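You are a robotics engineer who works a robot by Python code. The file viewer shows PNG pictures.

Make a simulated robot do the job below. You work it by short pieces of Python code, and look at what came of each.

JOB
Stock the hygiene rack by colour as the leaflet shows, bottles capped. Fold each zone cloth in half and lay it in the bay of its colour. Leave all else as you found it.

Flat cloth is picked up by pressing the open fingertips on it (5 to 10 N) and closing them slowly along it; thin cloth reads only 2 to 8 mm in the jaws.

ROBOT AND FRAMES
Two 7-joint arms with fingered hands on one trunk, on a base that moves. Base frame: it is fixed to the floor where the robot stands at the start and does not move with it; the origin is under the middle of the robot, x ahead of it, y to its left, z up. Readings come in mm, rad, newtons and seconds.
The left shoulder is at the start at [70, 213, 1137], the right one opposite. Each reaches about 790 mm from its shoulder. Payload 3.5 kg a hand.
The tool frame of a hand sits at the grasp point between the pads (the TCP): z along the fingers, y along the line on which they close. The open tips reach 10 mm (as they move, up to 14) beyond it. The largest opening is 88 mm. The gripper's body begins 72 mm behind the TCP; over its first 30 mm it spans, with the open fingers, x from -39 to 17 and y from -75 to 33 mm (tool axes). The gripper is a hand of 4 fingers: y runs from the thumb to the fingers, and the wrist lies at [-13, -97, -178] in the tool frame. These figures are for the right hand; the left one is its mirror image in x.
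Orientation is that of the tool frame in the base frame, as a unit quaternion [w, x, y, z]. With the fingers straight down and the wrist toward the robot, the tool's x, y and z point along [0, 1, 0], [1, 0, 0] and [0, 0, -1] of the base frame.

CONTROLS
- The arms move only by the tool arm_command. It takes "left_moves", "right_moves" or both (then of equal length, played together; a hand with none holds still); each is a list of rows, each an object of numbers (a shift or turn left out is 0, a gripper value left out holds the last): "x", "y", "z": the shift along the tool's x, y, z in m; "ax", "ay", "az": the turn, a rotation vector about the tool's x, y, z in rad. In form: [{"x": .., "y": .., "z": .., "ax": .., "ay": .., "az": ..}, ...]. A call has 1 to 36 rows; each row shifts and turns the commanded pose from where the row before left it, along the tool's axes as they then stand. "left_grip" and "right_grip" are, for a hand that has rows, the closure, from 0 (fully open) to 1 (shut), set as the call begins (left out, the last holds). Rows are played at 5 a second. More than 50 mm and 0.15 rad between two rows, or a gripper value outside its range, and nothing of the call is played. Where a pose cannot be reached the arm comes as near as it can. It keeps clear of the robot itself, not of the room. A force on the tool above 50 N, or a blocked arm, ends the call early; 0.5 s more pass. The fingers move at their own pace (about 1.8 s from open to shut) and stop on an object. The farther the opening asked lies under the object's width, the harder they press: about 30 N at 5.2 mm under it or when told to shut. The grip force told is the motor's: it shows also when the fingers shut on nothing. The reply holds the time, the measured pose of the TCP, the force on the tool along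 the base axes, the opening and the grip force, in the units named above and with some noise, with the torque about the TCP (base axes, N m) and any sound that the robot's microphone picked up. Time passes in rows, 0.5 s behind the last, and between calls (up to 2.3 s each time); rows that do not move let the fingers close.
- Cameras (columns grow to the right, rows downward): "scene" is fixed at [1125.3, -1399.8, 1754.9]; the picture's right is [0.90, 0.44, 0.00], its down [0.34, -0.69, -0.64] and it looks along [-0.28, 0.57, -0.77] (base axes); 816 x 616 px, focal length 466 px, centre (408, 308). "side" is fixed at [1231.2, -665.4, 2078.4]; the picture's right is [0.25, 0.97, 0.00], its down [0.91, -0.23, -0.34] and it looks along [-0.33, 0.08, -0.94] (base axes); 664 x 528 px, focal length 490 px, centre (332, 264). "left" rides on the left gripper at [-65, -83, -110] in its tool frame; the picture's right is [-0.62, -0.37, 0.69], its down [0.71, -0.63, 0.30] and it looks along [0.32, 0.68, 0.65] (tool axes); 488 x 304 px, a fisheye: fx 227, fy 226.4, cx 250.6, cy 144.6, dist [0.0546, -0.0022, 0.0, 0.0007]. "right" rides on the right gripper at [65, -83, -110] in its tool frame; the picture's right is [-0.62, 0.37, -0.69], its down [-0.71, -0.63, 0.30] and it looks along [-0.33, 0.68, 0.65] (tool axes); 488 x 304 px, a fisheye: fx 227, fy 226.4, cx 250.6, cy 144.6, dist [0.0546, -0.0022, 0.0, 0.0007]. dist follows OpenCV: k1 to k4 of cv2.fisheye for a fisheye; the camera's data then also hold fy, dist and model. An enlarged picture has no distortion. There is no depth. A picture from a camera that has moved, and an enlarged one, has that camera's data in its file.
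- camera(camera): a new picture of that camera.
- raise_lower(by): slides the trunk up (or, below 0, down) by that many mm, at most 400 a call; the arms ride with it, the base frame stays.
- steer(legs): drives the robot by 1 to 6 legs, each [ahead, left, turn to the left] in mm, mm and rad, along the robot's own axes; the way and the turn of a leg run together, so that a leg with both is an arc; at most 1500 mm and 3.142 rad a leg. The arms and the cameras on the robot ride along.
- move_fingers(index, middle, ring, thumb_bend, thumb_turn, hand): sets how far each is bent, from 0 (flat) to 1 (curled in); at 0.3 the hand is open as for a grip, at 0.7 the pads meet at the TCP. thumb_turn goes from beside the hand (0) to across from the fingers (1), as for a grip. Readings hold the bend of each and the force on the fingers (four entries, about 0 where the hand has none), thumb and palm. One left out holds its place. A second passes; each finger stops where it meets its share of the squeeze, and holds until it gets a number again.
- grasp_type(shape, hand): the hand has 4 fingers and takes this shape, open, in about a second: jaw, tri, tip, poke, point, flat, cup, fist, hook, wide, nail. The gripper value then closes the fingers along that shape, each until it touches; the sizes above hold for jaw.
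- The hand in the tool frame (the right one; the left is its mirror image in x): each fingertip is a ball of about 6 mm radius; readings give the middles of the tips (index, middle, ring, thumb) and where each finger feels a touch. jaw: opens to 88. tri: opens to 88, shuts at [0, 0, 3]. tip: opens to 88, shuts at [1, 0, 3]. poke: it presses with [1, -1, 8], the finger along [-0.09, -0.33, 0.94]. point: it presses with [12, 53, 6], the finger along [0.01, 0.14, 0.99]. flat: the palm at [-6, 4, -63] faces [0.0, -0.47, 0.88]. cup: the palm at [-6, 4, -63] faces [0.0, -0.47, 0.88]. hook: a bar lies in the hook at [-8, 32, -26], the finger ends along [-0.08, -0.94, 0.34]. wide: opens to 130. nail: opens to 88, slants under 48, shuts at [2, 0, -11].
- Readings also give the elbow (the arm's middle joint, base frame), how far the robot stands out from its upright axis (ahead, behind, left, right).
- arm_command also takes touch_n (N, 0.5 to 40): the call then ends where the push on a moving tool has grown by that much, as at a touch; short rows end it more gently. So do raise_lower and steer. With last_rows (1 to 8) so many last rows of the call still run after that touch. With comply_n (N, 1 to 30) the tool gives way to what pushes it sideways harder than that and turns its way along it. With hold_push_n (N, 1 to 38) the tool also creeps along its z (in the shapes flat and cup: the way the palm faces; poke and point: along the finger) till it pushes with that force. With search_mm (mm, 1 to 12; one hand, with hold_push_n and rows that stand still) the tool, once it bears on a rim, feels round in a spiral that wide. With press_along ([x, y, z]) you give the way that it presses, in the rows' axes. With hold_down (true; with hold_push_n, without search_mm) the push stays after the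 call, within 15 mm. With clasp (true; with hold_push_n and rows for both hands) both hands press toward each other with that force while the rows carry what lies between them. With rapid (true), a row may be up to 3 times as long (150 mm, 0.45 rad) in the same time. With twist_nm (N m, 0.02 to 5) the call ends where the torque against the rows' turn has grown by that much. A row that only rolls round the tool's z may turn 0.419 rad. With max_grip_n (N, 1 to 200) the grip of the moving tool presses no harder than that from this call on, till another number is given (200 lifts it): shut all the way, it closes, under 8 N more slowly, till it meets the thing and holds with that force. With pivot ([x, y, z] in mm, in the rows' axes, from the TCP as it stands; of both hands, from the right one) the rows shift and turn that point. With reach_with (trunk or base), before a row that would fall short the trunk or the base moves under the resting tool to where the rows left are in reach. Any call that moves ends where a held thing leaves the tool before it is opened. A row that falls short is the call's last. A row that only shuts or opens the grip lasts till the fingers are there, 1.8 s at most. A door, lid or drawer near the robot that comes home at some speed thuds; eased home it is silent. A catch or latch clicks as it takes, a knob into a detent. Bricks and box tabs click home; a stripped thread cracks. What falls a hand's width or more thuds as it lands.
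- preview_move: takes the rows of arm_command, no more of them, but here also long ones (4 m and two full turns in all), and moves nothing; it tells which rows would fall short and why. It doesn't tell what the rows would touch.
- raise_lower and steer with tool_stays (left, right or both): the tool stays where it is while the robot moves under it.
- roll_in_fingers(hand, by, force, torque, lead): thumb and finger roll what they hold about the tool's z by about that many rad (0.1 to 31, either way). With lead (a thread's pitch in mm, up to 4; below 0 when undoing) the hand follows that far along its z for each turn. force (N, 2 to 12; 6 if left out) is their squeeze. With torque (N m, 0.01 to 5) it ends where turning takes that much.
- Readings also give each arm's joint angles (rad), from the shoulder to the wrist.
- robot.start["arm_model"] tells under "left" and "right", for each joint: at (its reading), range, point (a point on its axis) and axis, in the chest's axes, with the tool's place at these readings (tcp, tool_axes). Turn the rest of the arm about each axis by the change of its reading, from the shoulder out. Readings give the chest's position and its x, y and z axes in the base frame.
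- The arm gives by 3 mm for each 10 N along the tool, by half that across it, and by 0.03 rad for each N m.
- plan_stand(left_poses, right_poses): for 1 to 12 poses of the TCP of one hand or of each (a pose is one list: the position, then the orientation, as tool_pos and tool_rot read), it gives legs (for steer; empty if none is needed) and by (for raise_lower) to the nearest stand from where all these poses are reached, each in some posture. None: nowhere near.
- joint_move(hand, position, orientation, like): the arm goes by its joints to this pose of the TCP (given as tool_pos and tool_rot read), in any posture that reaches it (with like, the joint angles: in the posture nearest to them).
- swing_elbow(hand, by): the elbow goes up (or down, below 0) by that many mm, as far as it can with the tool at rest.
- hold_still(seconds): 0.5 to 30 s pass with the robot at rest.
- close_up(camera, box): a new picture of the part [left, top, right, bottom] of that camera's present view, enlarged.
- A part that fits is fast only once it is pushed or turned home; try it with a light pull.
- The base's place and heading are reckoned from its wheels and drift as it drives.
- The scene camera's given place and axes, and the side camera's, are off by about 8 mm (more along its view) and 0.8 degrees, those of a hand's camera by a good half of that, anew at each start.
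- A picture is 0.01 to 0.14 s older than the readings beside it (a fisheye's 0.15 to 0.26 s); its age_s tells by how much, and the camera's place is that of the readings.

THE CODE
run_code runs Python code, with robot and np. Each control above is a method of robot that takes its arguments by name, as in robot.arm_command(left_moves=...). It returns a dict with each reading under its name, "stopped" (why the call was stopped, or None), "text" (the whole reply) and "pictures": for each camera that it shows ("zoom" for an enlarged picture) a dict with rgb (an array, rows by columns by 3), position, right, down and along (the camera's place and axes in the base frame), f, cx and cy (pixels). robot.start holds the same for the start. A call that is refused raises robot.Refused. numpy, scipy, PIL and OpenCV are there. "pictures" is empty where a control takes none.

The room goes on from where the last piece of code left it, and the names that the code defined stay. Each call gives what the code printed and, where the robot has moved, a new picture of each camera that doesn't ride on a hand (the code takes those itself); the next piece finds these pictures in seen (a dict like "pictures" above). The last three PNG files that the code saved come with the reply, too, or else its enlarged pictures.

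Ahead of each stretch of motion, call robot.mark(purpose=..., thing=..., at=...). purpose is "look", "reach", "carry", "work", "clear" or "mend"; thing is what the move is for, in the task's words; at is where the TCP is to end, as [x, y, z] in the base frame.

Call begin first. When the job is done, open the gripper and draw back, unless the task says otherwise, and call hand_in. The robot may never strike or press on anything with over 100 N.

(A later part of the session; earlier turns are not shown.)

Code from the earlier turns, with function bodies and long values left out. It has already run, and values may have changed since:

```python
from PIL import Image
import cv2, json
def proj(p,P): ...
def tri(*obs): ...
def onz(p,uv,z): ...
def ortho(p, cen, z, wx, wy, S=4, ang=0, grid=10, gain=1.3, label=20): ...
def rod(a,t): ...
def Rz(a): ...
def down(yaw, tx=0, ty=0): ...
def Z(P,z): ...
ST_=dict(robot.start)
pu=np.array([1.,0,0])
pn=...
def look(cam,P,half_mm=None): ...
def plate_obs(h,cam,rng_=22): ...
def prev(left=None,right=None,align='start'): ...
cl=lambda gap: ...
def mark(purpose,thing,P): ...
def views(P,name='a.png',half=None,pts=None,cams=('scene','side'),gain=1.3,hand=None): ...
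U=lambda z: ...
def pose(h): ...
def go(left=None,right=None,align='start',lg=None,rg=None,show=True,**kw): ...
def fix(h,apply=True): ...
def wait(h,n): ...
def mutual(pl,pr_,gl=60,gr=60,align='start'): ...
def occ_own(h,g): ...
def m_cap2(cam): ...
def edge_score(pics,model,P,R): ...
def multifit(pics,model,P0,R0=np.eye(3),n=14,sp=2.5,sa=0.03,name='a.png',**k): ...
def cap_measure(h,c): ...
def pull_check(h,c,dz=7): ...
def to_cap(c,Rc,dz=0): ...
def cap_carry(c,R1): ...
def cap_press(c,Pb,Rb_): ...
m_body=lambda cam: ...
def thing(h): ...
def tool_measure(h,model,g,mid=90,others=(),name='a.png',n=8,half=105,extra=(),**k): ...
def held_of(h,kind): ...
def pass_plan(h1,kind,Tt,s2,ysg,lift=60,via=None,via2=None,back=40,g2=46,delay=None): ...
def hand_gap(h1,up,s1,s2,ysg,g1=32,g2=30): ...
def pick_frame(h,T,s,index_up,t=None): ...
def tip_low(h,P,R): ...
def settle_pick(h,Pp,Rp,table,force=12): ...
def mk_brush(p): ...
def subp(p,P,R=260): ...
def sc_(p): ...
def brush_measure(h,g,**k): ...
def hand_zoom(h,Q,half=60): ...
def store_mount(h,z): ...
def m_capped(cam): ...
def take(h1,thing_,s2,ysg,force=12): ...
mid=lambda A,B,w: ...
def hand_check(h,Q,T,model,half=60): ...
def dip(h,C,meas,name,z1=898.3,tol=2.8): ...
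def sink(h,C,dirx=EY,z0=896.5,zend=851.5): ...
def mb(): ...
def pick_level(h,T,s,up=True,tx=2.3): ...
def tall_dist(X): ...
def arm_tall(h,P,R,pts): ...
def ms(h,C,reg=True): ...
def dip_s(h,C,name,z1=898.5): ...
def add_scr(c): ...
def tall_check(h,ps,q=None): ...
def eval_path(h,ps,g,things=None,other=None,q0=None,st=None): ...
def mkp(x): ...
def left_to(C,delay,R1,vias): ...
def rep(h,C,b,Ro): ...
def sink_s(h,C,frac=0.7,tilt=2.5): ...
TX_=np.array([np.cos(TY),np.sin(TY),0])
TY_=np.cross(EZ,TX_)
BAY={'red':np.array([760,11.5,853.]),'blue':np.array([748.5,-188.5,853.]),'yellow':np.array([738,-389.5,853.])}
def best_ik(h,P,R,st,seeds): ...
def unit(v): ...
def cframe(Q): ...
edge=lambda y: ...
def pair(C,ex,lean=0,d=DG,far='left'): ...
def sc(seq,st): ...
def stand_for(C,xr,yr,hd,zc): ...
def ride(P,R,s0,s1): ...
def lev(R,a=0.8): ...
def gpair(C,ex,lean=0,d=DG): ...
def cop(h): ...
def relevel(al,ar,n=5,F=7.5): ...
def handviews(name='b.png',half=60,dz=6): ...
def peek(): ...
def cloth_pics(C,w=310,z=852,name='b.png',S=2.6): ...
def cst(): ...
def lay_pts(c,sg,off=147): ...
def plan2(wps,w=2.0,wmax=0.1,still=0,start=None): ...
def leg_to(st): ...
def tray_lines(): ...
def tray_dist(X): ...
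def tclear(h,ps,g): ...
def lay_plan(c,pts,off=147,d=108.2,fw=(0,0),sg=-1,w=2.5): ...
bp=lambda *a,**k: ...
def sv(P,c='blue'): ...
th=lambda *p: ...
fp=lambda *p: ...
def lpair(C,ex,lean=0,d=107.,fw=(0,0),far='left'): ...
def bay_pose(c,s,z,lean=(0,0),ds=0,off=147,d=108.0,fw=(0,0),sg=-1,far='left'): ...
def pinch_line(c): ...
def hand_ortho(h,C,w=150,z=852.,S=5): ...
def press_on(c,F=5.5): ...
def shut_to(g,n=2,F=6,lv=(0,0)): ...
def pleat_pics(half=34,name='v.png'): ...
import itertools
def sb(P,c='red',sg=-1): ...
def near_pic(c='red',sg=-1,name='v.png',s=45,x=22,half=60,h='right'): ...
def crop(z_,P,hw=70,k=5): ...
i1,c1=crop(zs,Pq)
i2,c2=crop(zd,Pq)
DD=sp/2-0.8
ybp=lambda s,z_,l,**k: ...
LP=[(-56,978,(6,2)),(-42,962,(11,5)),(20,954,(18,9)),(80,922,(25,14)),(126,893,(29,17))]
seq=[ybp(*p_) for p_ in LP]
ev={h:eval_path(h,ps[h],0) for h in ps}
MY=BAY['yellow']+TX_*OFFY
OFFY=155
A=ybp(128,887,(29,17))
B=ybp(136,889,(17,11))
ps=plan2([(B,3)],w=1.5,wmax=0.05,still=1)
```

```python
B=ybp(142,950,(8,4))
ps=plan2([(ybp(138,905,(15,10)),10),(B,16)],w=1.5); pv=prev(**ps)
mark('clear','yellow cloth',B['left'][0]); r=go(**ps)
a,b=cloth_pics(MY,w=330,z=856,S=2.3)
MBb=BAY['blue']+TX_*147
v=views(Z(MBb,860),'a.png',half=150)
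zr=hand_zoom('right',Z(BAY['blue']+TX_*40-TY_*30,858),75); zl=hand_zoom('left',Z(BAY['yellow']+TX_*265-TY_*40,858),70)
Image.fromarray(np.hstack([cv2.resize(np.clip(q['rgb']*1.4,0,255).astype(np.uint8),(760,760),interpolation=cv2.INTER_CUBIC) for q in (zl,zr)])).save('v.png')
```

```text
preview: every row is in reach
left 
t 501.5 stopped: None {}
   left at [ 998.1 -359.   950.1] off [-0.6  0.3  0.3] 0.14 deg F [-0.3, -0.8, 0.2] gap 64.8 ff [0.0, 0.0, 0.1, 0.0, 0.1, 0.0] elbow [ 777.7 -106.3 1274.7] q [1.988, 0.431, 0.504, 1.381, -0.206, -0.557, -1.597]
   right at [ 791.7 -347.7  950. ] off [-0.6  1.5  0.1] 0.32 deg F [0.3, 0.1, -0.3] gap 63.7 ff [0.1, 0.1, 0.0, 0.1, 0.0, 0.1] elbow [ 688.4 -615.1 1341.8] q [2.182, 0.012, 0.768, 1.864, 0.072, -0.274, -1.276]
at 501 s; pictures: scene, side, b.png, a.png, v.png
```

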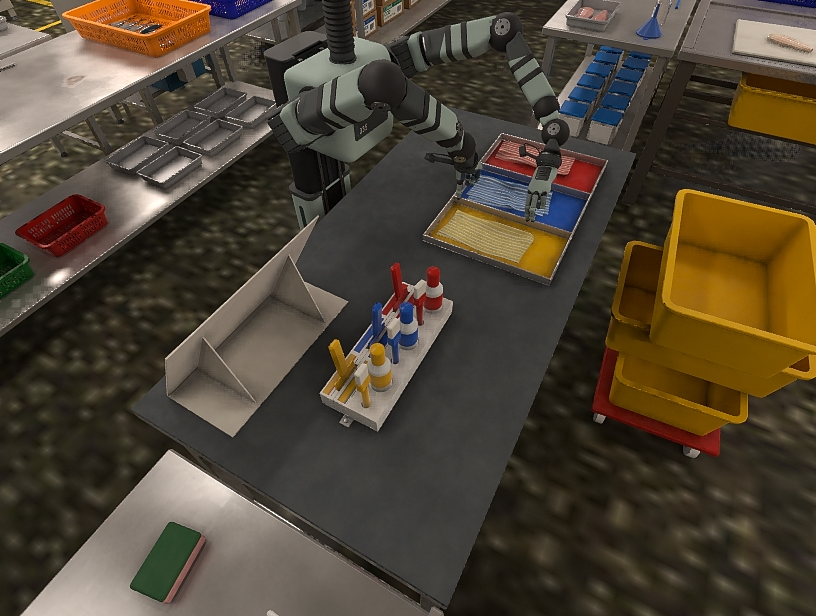

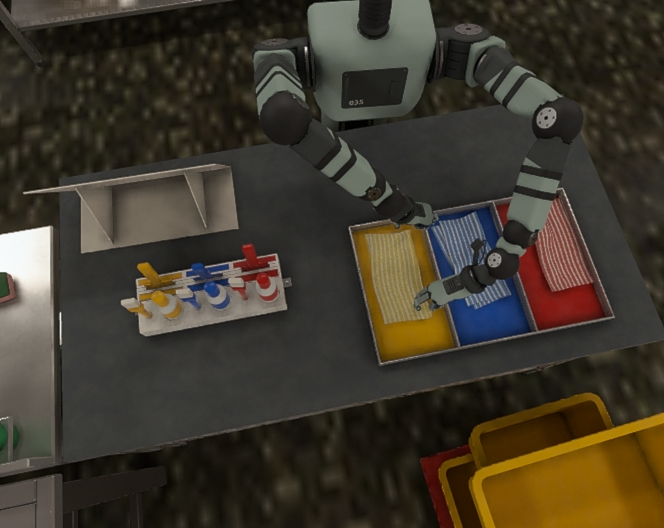

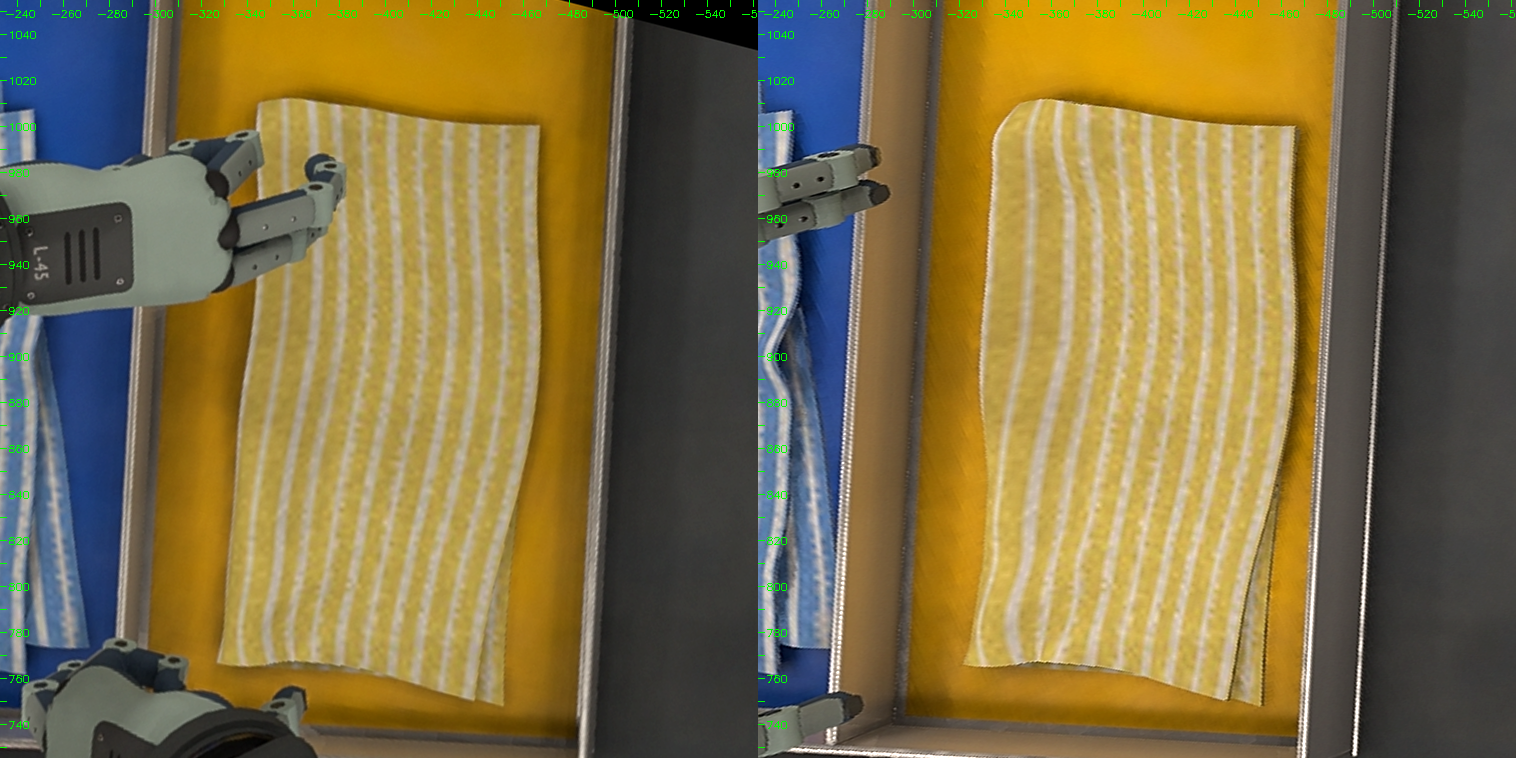

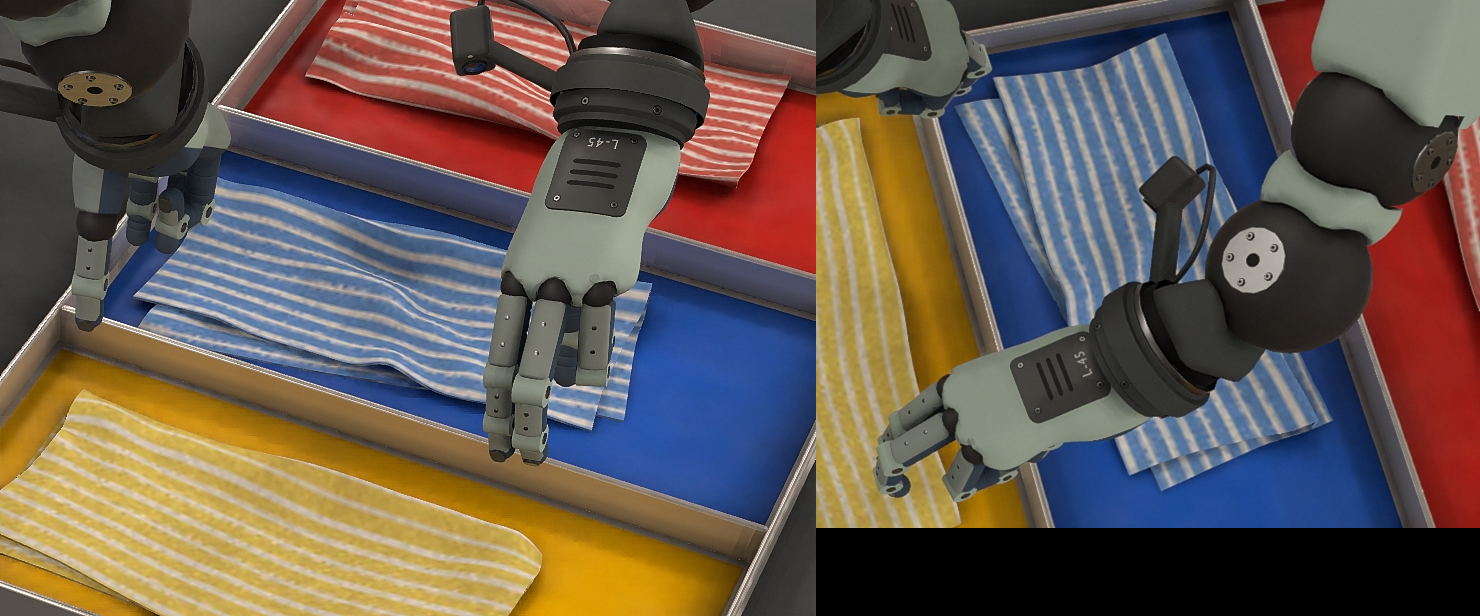

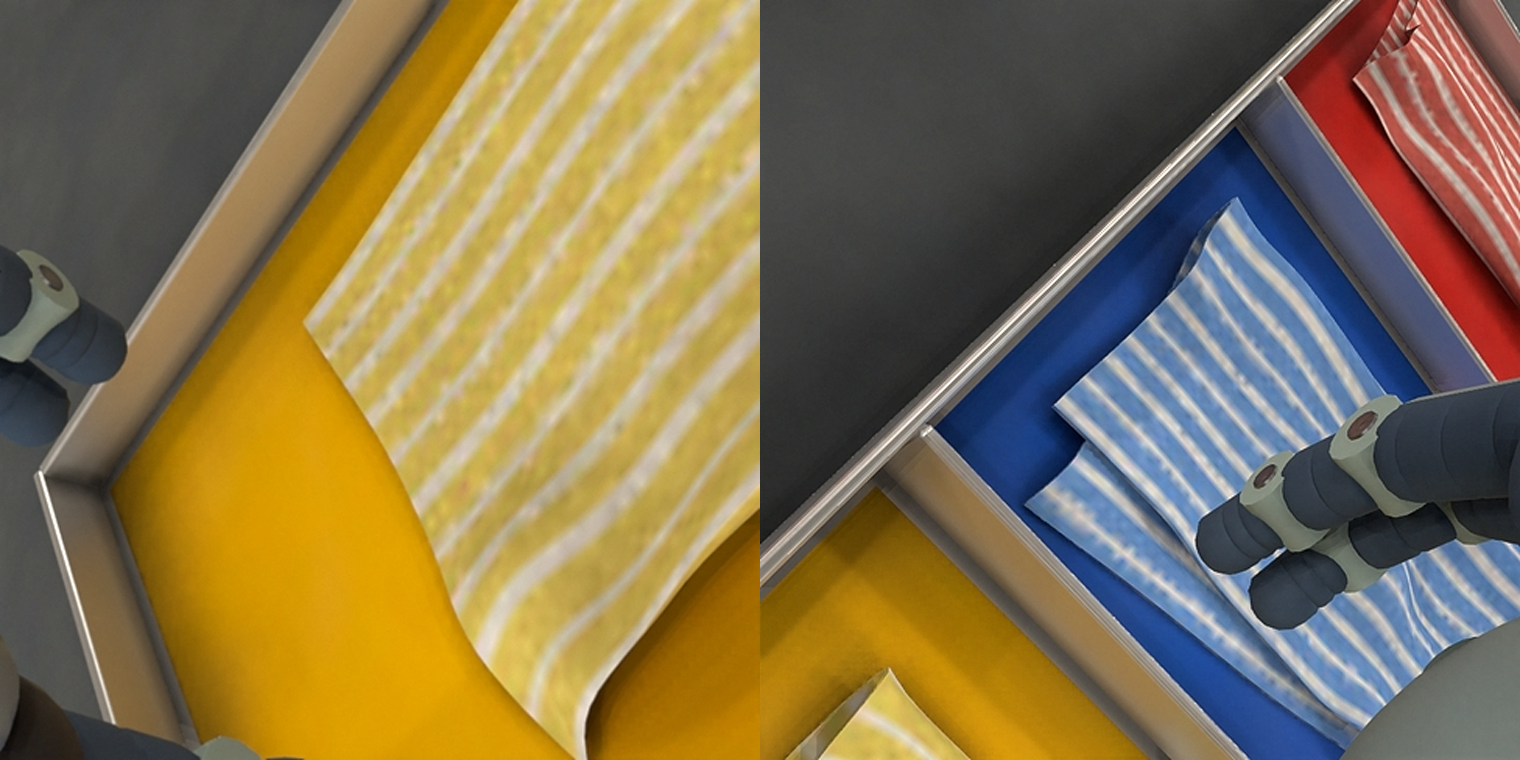

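```python
Pn_=np.array([775.,-235,857])
zs=look('scene',Pn_,60); zd=look('side',Pn_,60); zr=hand_zoom('right',Pn_,50)
Image.fromarray(np.hstack([ortho(q,Pn_[:2],856,90,130,S=5.5,gain=1.4,grid=5,label=10) for q in (zd,zr)])).save('b.png')
Image.fromarray(cv2.resize(np.clip(zr['rgb']*1.4,0,255).astype(np.uint8),None,fx=2,fy=2,interpolation=cv2.INTER_CUBIC)).save('v.png')
Image.fromarray(np.hstack([cv2.copyMakeBorder(np.clip(q['rgb']*1.4,0,255).astype(np.uint8),0,616-q['rgb'].shape[0],0,0,cv2.BORDER_CONSTANT) for q in (zs,zd)])).save('a.png')
print('far top',tri((v['scene'],(592,430)),(v['side'],(1130-816,474))),'far under',tri((v['scene'],(623,420)),(v['side'],(1164-816,490))))
print('near top',tri((v['scene'],(134,296)),(v['side'],(993-816,77))))
```

```text
far top (array([1007.2, -245.7,  854.9]), [np.float64(0.1533420862146242), np.float64(0.1533420862146071)]) far under (array([1019.5, -230.1,  853.4]), [np.float64(0.4118941928258957), np.float64(0.41189419282568646)])
near top (array([ 763.2, -244.1,  859. ]), [np.float64(0.3116486491451877), np.float64(0.31164864914521556)])
at 501 s; pictures: b.png, v.png, a.png
```

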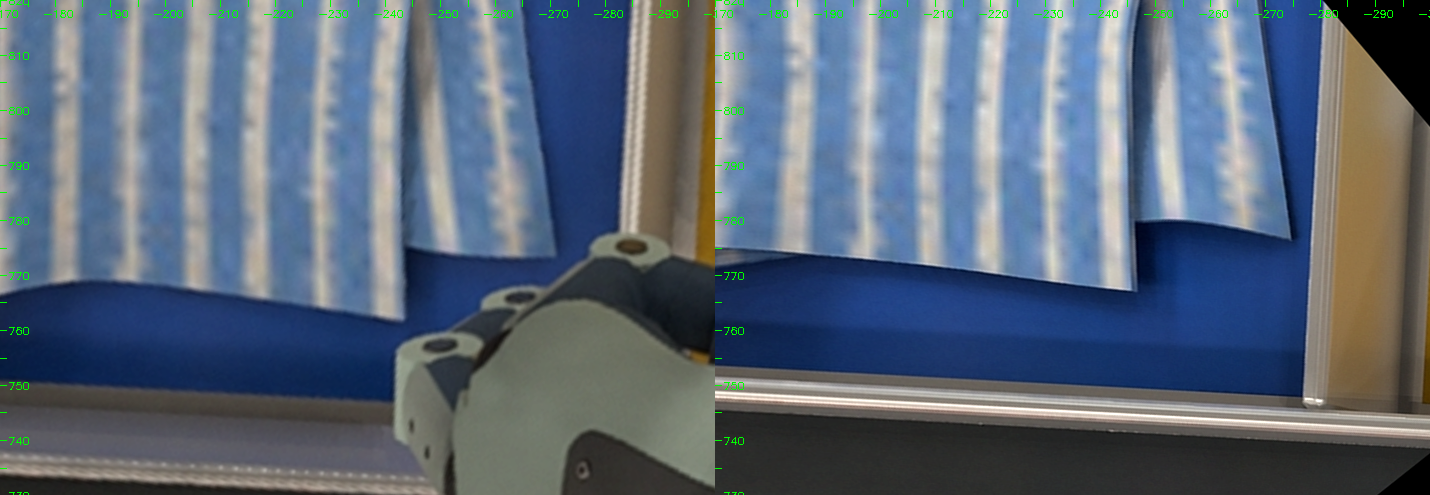

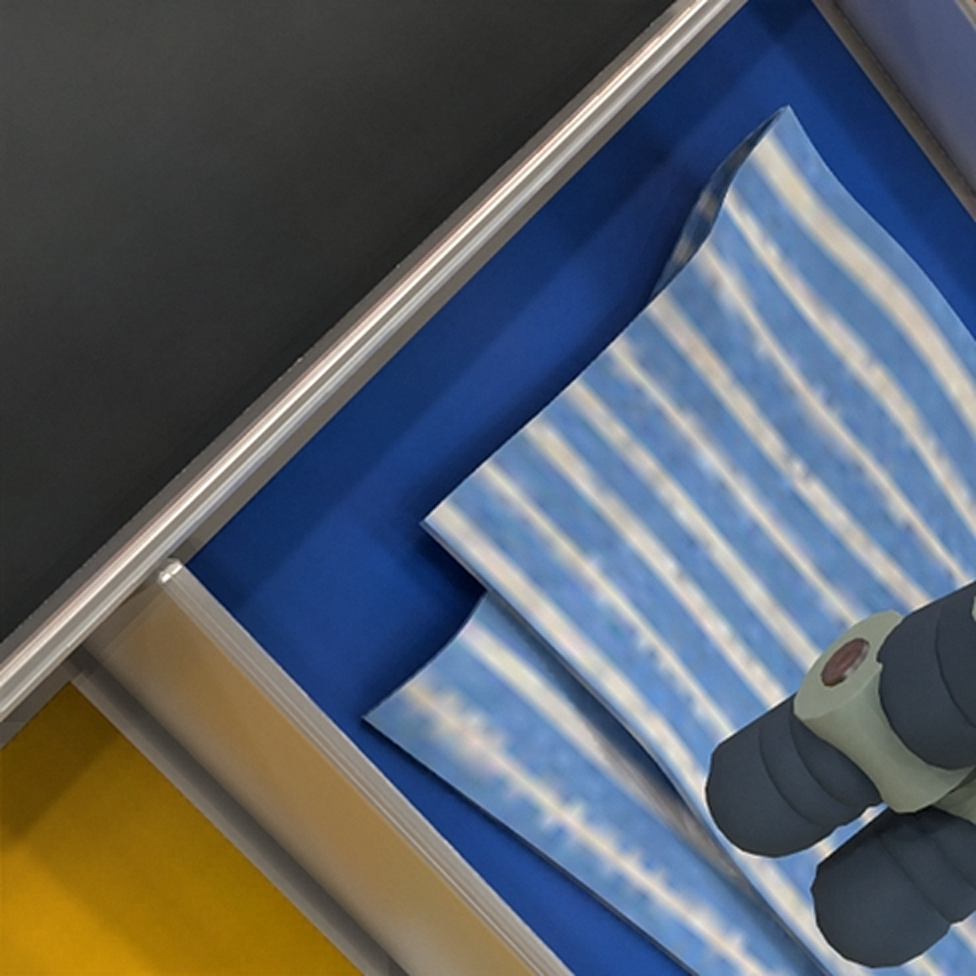

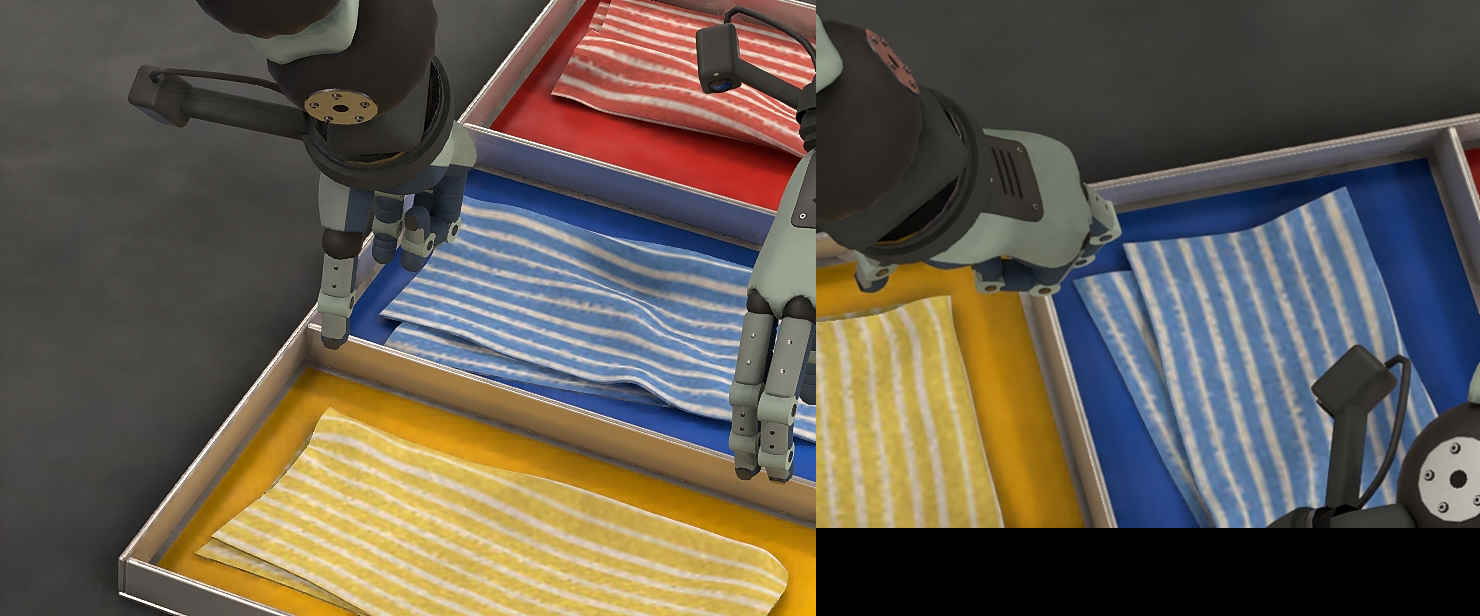

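```python
TH=np.array(ST_['right_fingertips'][3]); print(TH)
def thumb_pose(Pt,lean,yaw=0.,out=0.):
    # right thumb tip centre at Pt; lean>0 puts the thumb lowest; out>0 tips the hand's body away from the near wall
    R=rod(TY_,np.radians(out))@Rz(np.radians(yaw))@rod(TX_,np.radians(lean))@down(-3+90)
    return Pt-R@TH,R
for lean,yaw in itertools.product((14,20),(0,-15,-30,-45,-60)):
    A=thumb_pose(np.array([767.5,-232,861]),lean,yaw); B=thumb_pose(np.array([767.5,-260,861]),lean,yaw)
    ps=plan2([({'right':(A[0]+U(25),A[1])},25),({'right':A},10),({'right':B},8)],w=1.5)['right']
    e=eval_path('right',ps,64); tips=A[0]+np.array(ST_['right_fingertips'])@A[1].T
    print(lean,yaw,'e',round(e['e'],1),'q2',round(e['q2'],2),'lim',round(e['lim'],2),np.round(e['q'],2),tclear('right',[A],64),tclear('right',[B],64),np.round(tips[:2]).tolist(),end=' '); mutual([pose('left')],ps)
```

```text
[  0.  -37.3   2.9]
14 0 e 0.0 q2 -0.22 lim 0.19 [ 1.8 -0.1  0.8  1.7 -0.1  0.  -1.4] (10.2, 855.4) (11.6, 855.4) [[763.0, -159.0, 879.0], [778.0, -161.0, 879.0]] hand to hand (79, 2)
14 -15 e 0.0 q2 -0.23 lim 0.17 [ 1.8 -0.2  0.8  1.8 -0.1  0.3 -1.2] (11.1, 855.4) (12.5, 855.4) [[782.0, -161.0, 879.0], [796.0, -166.0, 879.0]] hand to hand (75, 2)
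14 -30 e 0.0 q2 -0.28 lim 0.12 [ 1.8 -0.2  0.8  1.8  0.1  0.6 -0.9] (9.7, 855.4) (11.1, 855.4) [[800.0, -167.0, 879.0], [812.0, -175.0, 879.0]] hand to hand (73, 2)
14 -45 e 0.1 q2 -0.37 lim 0.03 [ 1.9 -0.3  0.9  1.9  0.3  0.7 -0.5] (8.5, 855.4) (9.9, 855.4) [[816.0, -178.0, 879.0], [825.0, -189.0, 879.0]] hand to hand (71, 3)
14 -60 e 0.0 q2 -0.37 lim 0.03 [ 1.7 -0.3  1.1  1.8  0.9  0.9 -0.2] (7.6, 855.4) (9.0, 855.4) [[828.0, -192.0, 879.0], [835.0, -205.0, 879.0]] hand to hand (71, 5)
20 0 e 0.1 q2 -0.15 lim 0.25 [ 1.7 -0.1  0.8  1.7 -0.2  0.  -1.5] (12.5, 855.4) (10.4, 855.4) [[763.0, -162.0, 886.0], [778.0, -163.0, 886.0]] hand to hand (79, 2)
20 -15 e 0.1 q2 -0.16 lim 0.24 [ 1.7 -0.1  0.8  1.8 -0.2  0.3 -1.3] (10.5, 855.4) (10.7, 855.4) [[781.0, -163.0, 886.0], [795.0, -168.0, 886.0]] hand to hand (76, 2)
20 -30 e 0.0 q2 -0.22 lim 0.18 [ 1.8 -0.2  0.8  1.9 -0.1  0.7 -1.1] (8.6, 855.4) (10.0, 855.4) [[799.0, -169.0, 886.0], [811.0, -177.0, 886.0]] hand to hand (74, 3)
20 -45 e 0.1 q2 -0.33 lim 0.07 [ 1.8 -0.3  0.8  1.9  0.2  0.9 -0.6] (7.0, 855.4) (8.4, 855.4) [[814.0, -179.0, 886.0], [824.0, -190.0, 886.0]] hand to hand (73, 4)
20 -60 e 0.1 q2 -0.37 lim 0.03 [ 1.6 -0.3  1.1  1.8  0.9  1.1 -0.2] (5.7, 855.4) (7.2, 855.4) [[826.0, -193.0, 886.0], [833.0, -206.0, 886.0]] hand to hand (73, 5)
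at 501 s; pictures: none, as the robot has not moved
```

```python
A=thumb_pose(np.array([767.5,-232,871]),20,0)
P0,R0=pose('right')
ps=plan2([({'right':(Z(A[0]-TY_*15,A[0][2]+32),A[1])},24),({'right':A},11)],w=2,still=0)['right']; print(len(ps),tclear('right',ps,64)); prev(right=ps)
mark('mend','blue cloth',A[0]); r=go(right=ps)
fix('right',apply=False)
def thumb_view(half=30,name='v.png'):
    P,R=pose('right'); T=P+R@np.array(ST_['right_fingertips'][3]); print('thumb',T)
    zr=hand_zoom('right',T-U(6),half); zs=look('scene',T,40); zd=look('side',T,40)
    i1,c1=crop(zs,T,hw=76); i2,c2=crop(zd,T,hw=76)
    Image.fromarray(np.hstack([i1,i2])).save('a.png')
    Image.fromarray(cv2.resize(np.clip(zr['rgb']*1.4,0,255).astype(np.uint8),None,fx=2,fy=2,interpolation=cv2.INTER_CUBIC)).save(name)
    return T,zr,zs,zd,c1,c2
T,zr,zs,zd,c1,c2=thumb_view(40); print(c1,c2)
```

```text
12 (14.8, 865.4)
preview: every row is in reach
right 
t 504.4 stopped: None {}
   right at [ 769.5 -197.9  886.4] off [ 0.7  0.2 -0.3] 0.26 deg F [0.6, -0.4, -0.9] gap 63.7 ff [0.0, 0.0, 0.0, 0.0, 0.0, 0.1] elbow [ 730.2 -570.2 1213.7] q [1.724, -0.159, 0.819, 1.634, -0.204, 0.026, -1.433]
Traceback (most recent call last):
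  File "code286", line 5, in <module>
    fix('right',apply=False)
    ~~~^^^^^^^^^^^^^^^^^^^^^
  File "code38", line 24, in fix
    oo=[(c,plate_obs(h,c,12)) for c in ('side','scene')]; oo=[(c,o) for c,o in oo if o and o['score']>0.65]
           ~~~~~~~~~^^^^^^^^
  File "code25", line 45, in plate_obs
    im=cv2.cvtColor(rect(z,O,R@pu,R@pv,10+rng_,8+rng_),cv2.COLOR_RGB2GRAY)
                                  ~^~~
ValueError: matmul: Input operand 1 does not have enough dimensions (has 0, gufunc core with signature (n?,k),(k,m?)->(n?,m?) requires 1)
at 504 s; pictures: scene, side, 1697_zoom.png
```

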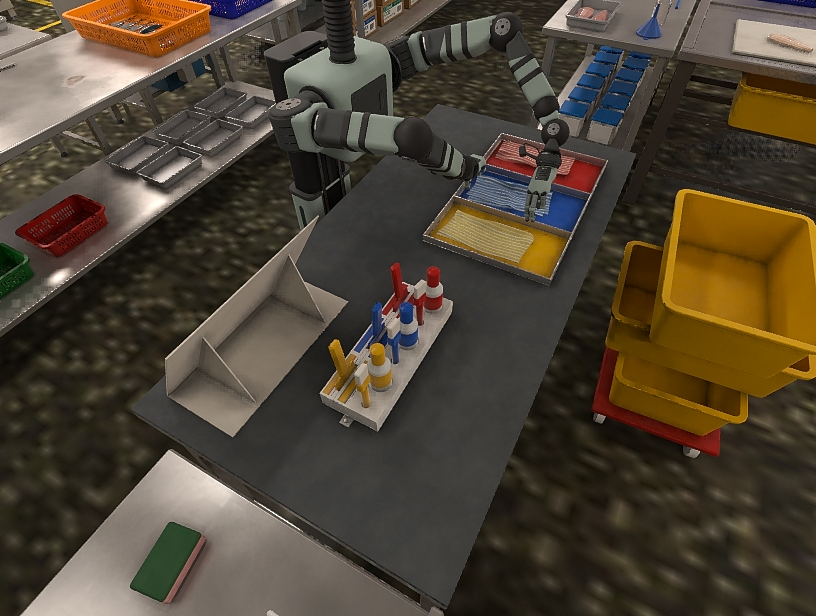

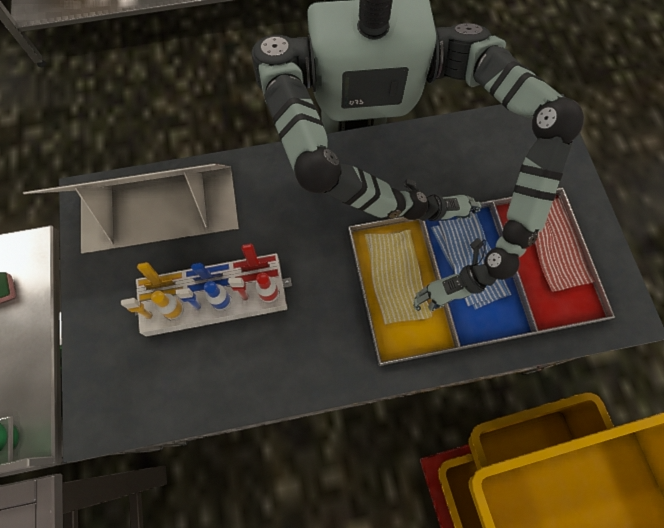

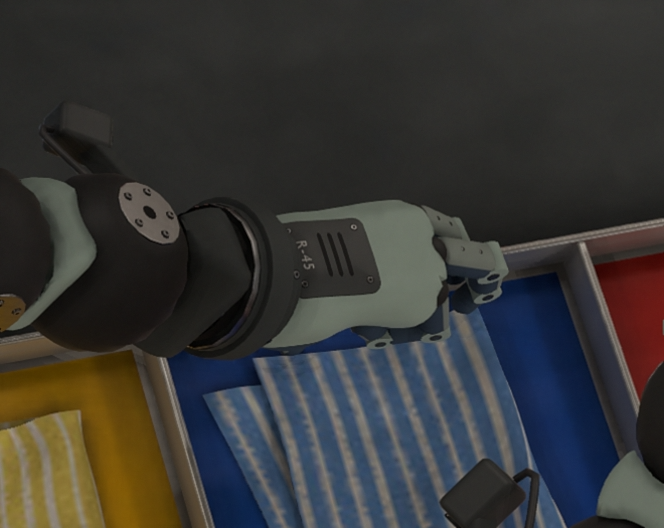

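```python
best=None
for sgn in (1,-1):
    pv=sgn*np.cross(pn,pu); o=plate_obs('right','side',12); print(sgn,pv,o['score'])
    if best is None or o['score']>best[0]: best=(o['score'],pv.copy())
pv=best[1]
fix('right',apply=False)
def thumb_view(half=30,name='v.png'):
    P,R=pose('right'); T=P+R@np.array(ST_['right_fingertips'][3]); print('thumb',T)
    zr=hand_zoom('right',T-U(6),half); zs=look('scene',T,40); zd=look('side',T,40)
    i1,c1=crop(zs,T,hw=76); i2,c2=crop(zd,T,hw=76)
    Image.fromarray(np.hstack([i1,i2])).save('a.png')
    Image.fromarray(cv2.resize(np.clip(zr['rgb']*1.4,0,255).astype(np.uint8),None,fx=2,fy=2,interpolation=cv2.INTER_CUBIC)).save(name)
    return T,zr,zs,zd,c1,c2
T,zr,zs,zd,c1,c2=thumb_view(45); print(c1,c2, proj(zr,np.array([T,Z(T,856)]))*2)
```

```text
1 [ 0.  -0.8 -0.6] 0.9421672224998474
-1 [-0.   0.8  0.6] 0.9217761158943176
right plate [('side', 0.94)] seen-expected [-3.5  2.8  2.6] total bias [-3.5  2.1  2.5]
thumb [ 767.8 -231.9  870.9]
(np.int64(334), np.int64(232), 5) (np.int64(254), np.int64(190), 5) [[595.4 396.1]
 [446.4 464.4]]
at 504 s; pictures: a.png, v.png
```

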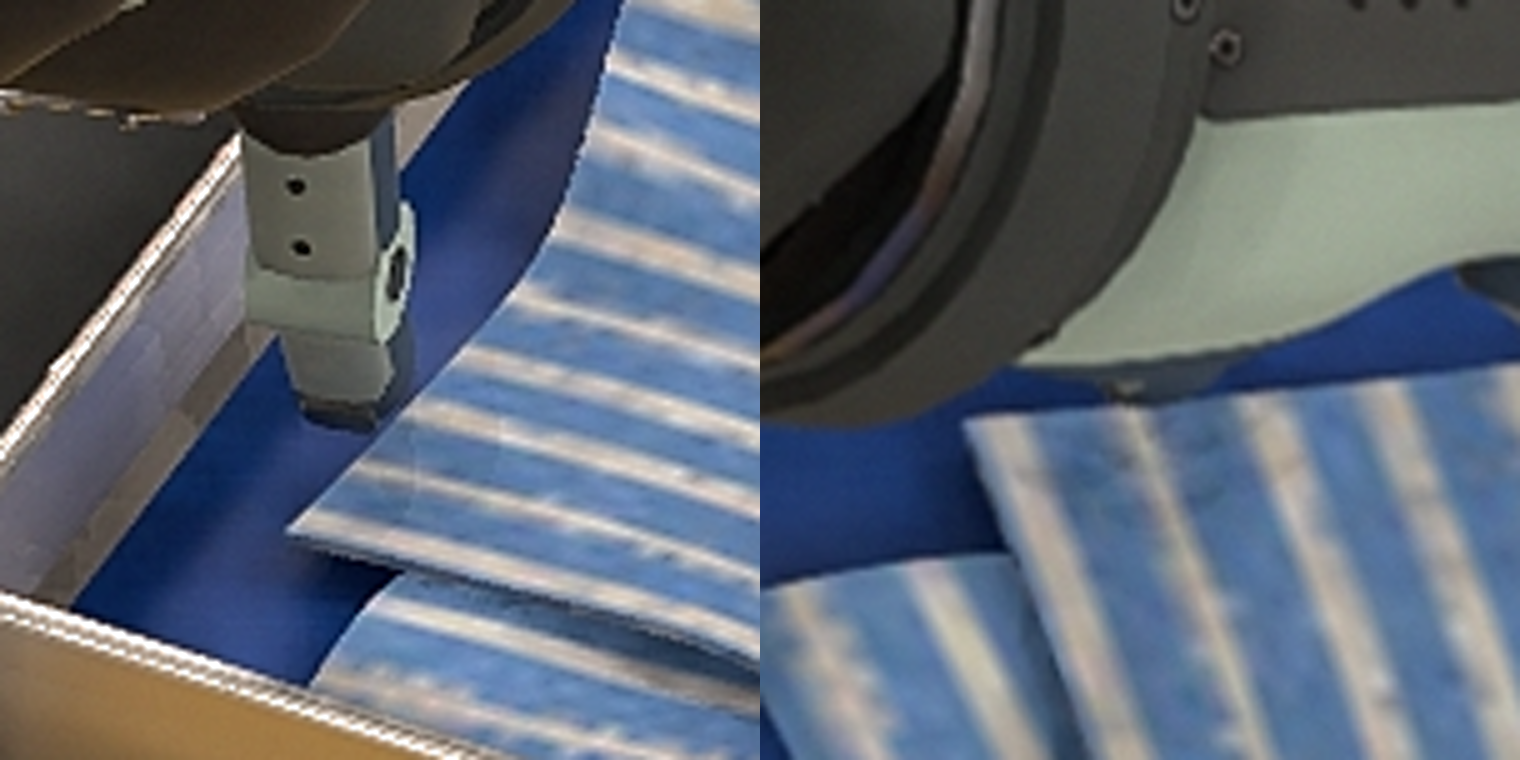

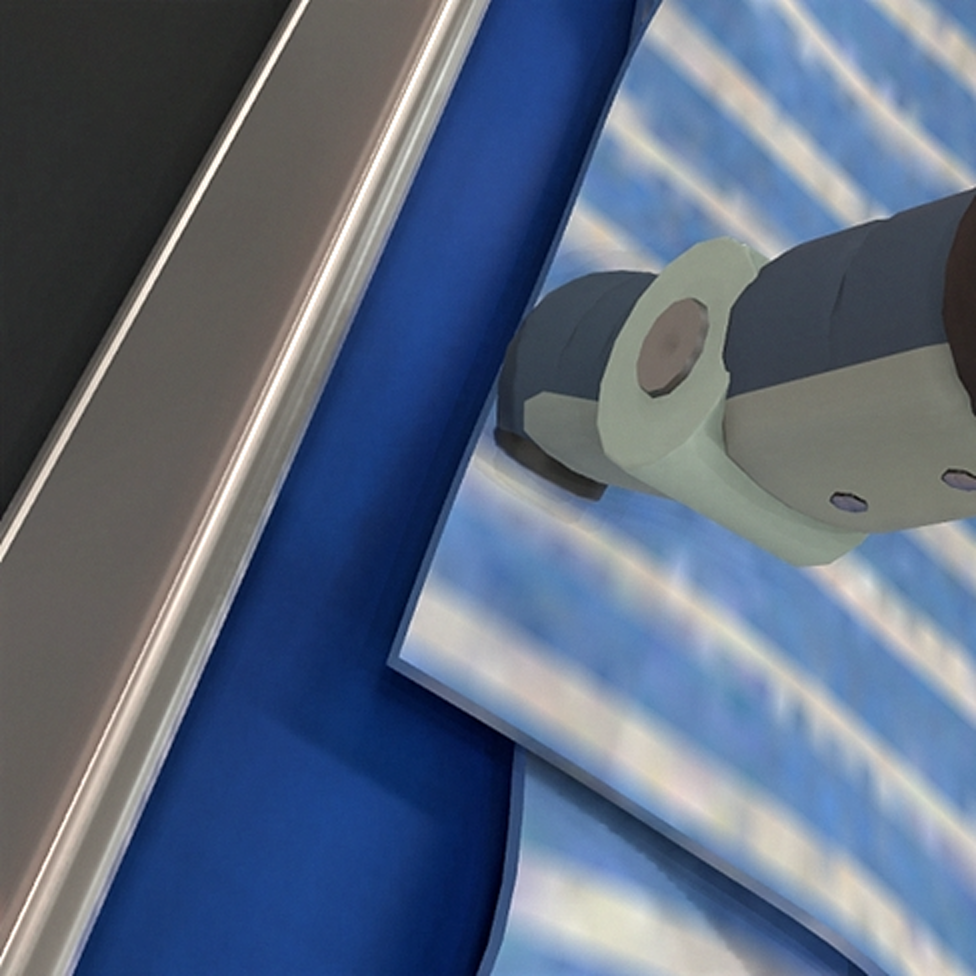

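```python
for nm,uv,zz in (('top corner',(390,662),858.5),('top edge',(470,452),858.5),('top edge2',(550,265),858.5),('under edge',(516,765),855),('under edge2',(490,940),855)):
    print(nm,onz(zr,(uv[0]/2,uv[1]/2),zz),onz(zr,(uv[0]/2,uv[1]/2),zz-2))
# thumb tip in the fixed cameras
print('scene ray at z=871:',onz(zs,(c1[0]+350/5,c1[1]+380/5),871),' side (+x flank):',onz(zd,(c2[0]+(1165-760)/5,c2[1]+400/5),871))
```

```text
top corner [ 766.3 -247.1  858.5] [ 767.7 -245.9  856.5]
top edge [ 767.7 -231.8  858.5] [ 769.1 -230.4  856.5]
top edge2 [ 770.  -214.7  858.5] [ 771.4 -212.9  856.5]
under edge [ 781.  -246.2  855. ] [ 782.6 -245.   853. ]
under edge2 [ 782.2 -256.1  855. ] [ 783.8 -255.1  853. ]
scene ray at z=871: [ 765.  -233.4  871. ]  side (+x flank): [ 770.4 -230.3  871. ]
at 504 s; pictures: none, as the robot has not moved
```

```python
A=thumb_pose(np.array([772.6,-236.5,863.0]),20,0)
mark('mend','blue cloth',A[0]-TY_*13)
ps=plan2([({'right':A},6)],w=1.2)['right']; r=go(right=ps)
r=go(right=wait('right',3),hold_push_n=2); cst()
T,zr,zs,zd,c1,c2=thumb_view(45)
```

```text
t 505.2 stopped: None {}
   right at [ 774.2 -202.6  878.5] off [-0.4 -0.4  0. ] 0.31 deg F [-0.5, 0.1, 0.4] gap 63.5 ff [0.1, 0.0, 0.0, 0.1, 0.1, 0.0] elbow [ 729.6 -573.6 1208.1] q [1.705, -0.155, 0.799, 1.613, -0.218, 0.012, -1.447]
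t 506.3 stopped: None {}
   right at [ 773.9 -201.8  878.2] off [-0.3  0.9 -0.3] 0.11 deg F [0.0, -0.1, 2.0] gap 63.3 ff [0.0, 0.0, 0.0, 0.0, 0.0, 0.0] elbow [ 730.6 -571.4 1205.5] q [1.703, -0.159, 0.799, 1.607, -0.216, 0.009, -1.445]
left meanF [0.03, 0.15, -0.28] T [-0.02, 0.02, -0.02] cop 20.0 tips [[-6.9, 37.2, 4.8], [7.1, 36.8, 3.1], [-0.1, -38.4, 2.6]] grip 0.0
right meanF [0.06, -0.36, 0.93] T [-0.06, 0.0, 0.02] cop -60.0 tips [[8.3, 37.1, 3.0], [-6.6, 36.7, 3.1], [0.0, -37.3, 2.9]] grip 0.1
thumb [ 772.2 -235.8  862.6]
at 506 s; pictures: scene, side, a.png, v.png
```

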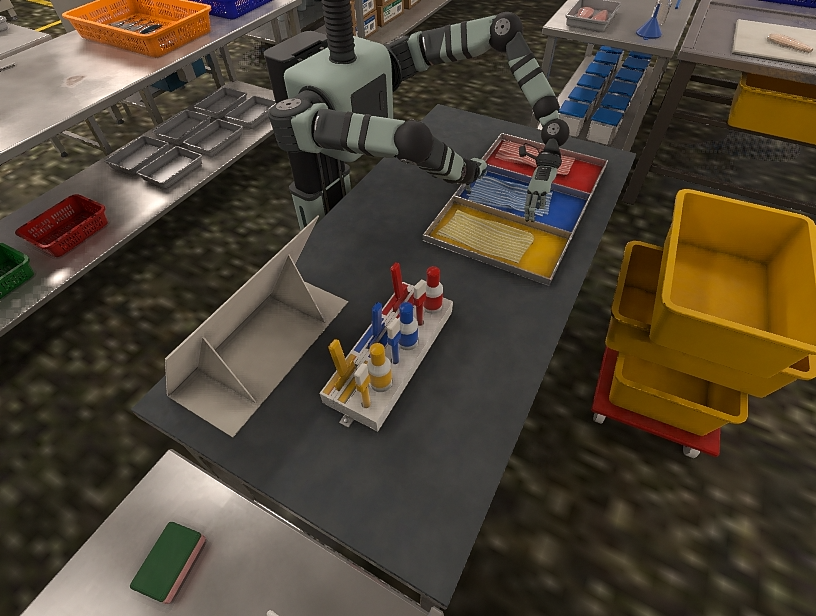

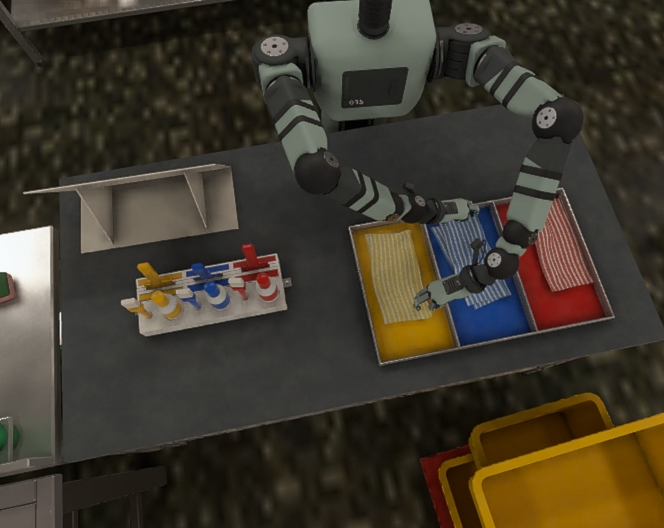

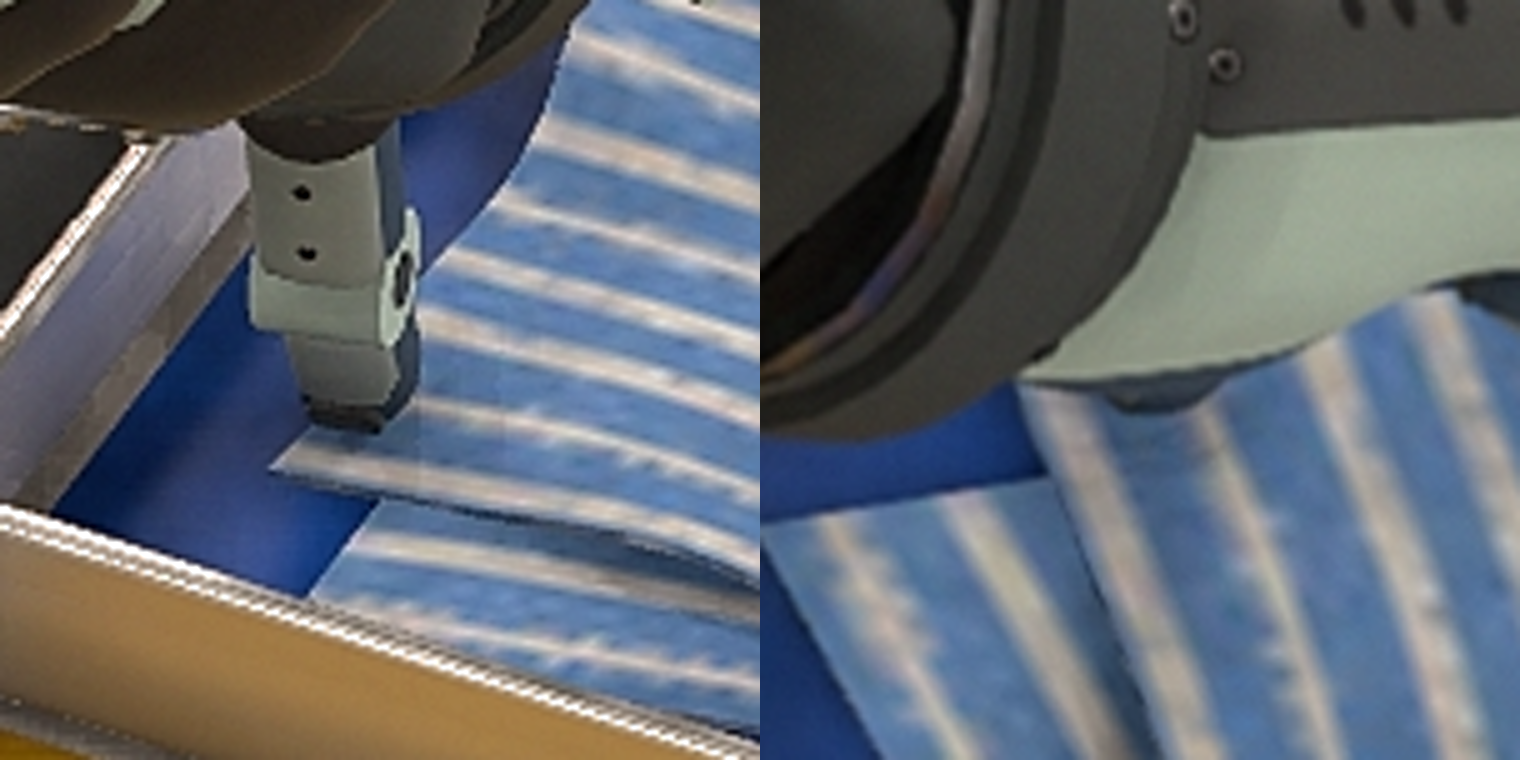

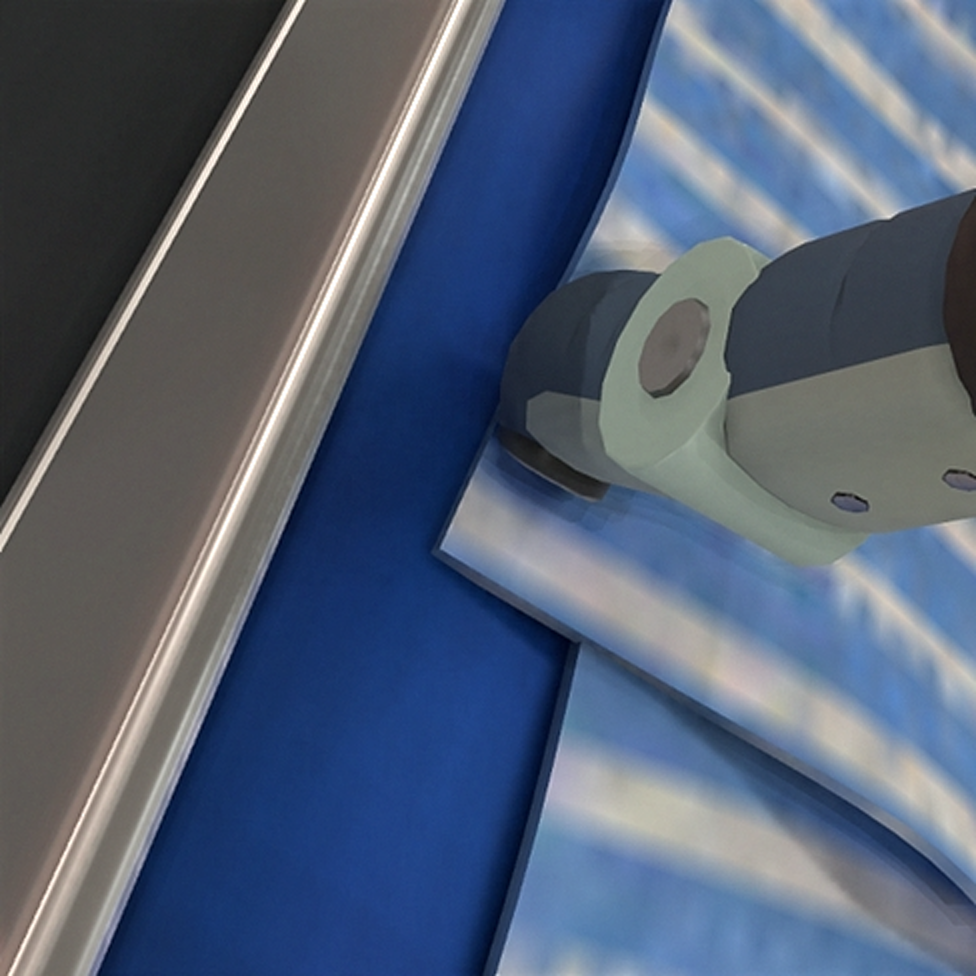

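```python
P,R=pose('right')
ps=[(P-TY_*d_,R) for d_ in (2,5.5,9,12,13)]
r=go(right=ps,hold_push_n=2); cst()
T,zr,zs,zd,c1,c2=thumb_view(50)
a,b=cloth_pics(MBb,w=330,z=856,S=2.3)
```

```text
t 507.8 stopped: None {}
   right at [ 773.  -214.1  877.7] off [-0.3  0.7 -0.4] 0.07 deg F [0.0, 0.4, 5.8] gap 61.7 ff [0.0, 0.0, 0.0, 0.0, 0.0, 0.0] elbow [ 730.3 -581.8 1210.7] q [1.71, -0.127, 0.784, 1.639, -0.234, 0.01, -1.463]
left meanF [0.03, 0.15, -0.28] T [0.0, 0.0, -0.02] cop -0.0 tips [[-6.9, 37.2, 4.8], [7.1, 36.8, 3.1], [-0.1, -38.4, 2.6]] grip 0.0
right meanF [0.06, -0.36, 0.93] T [-0.17, -0.01, -0.01] cop -170.0 tips [[8.3, 37.1, 3.0], [-6.6, 36.7, 3.1], [-0.4, -36.4, 2.7]] grip 0.0
thumb [ 771.7 -247.4  862.7]
at 508 s; pictures: scene, side, a.png, v.png, b.png
```

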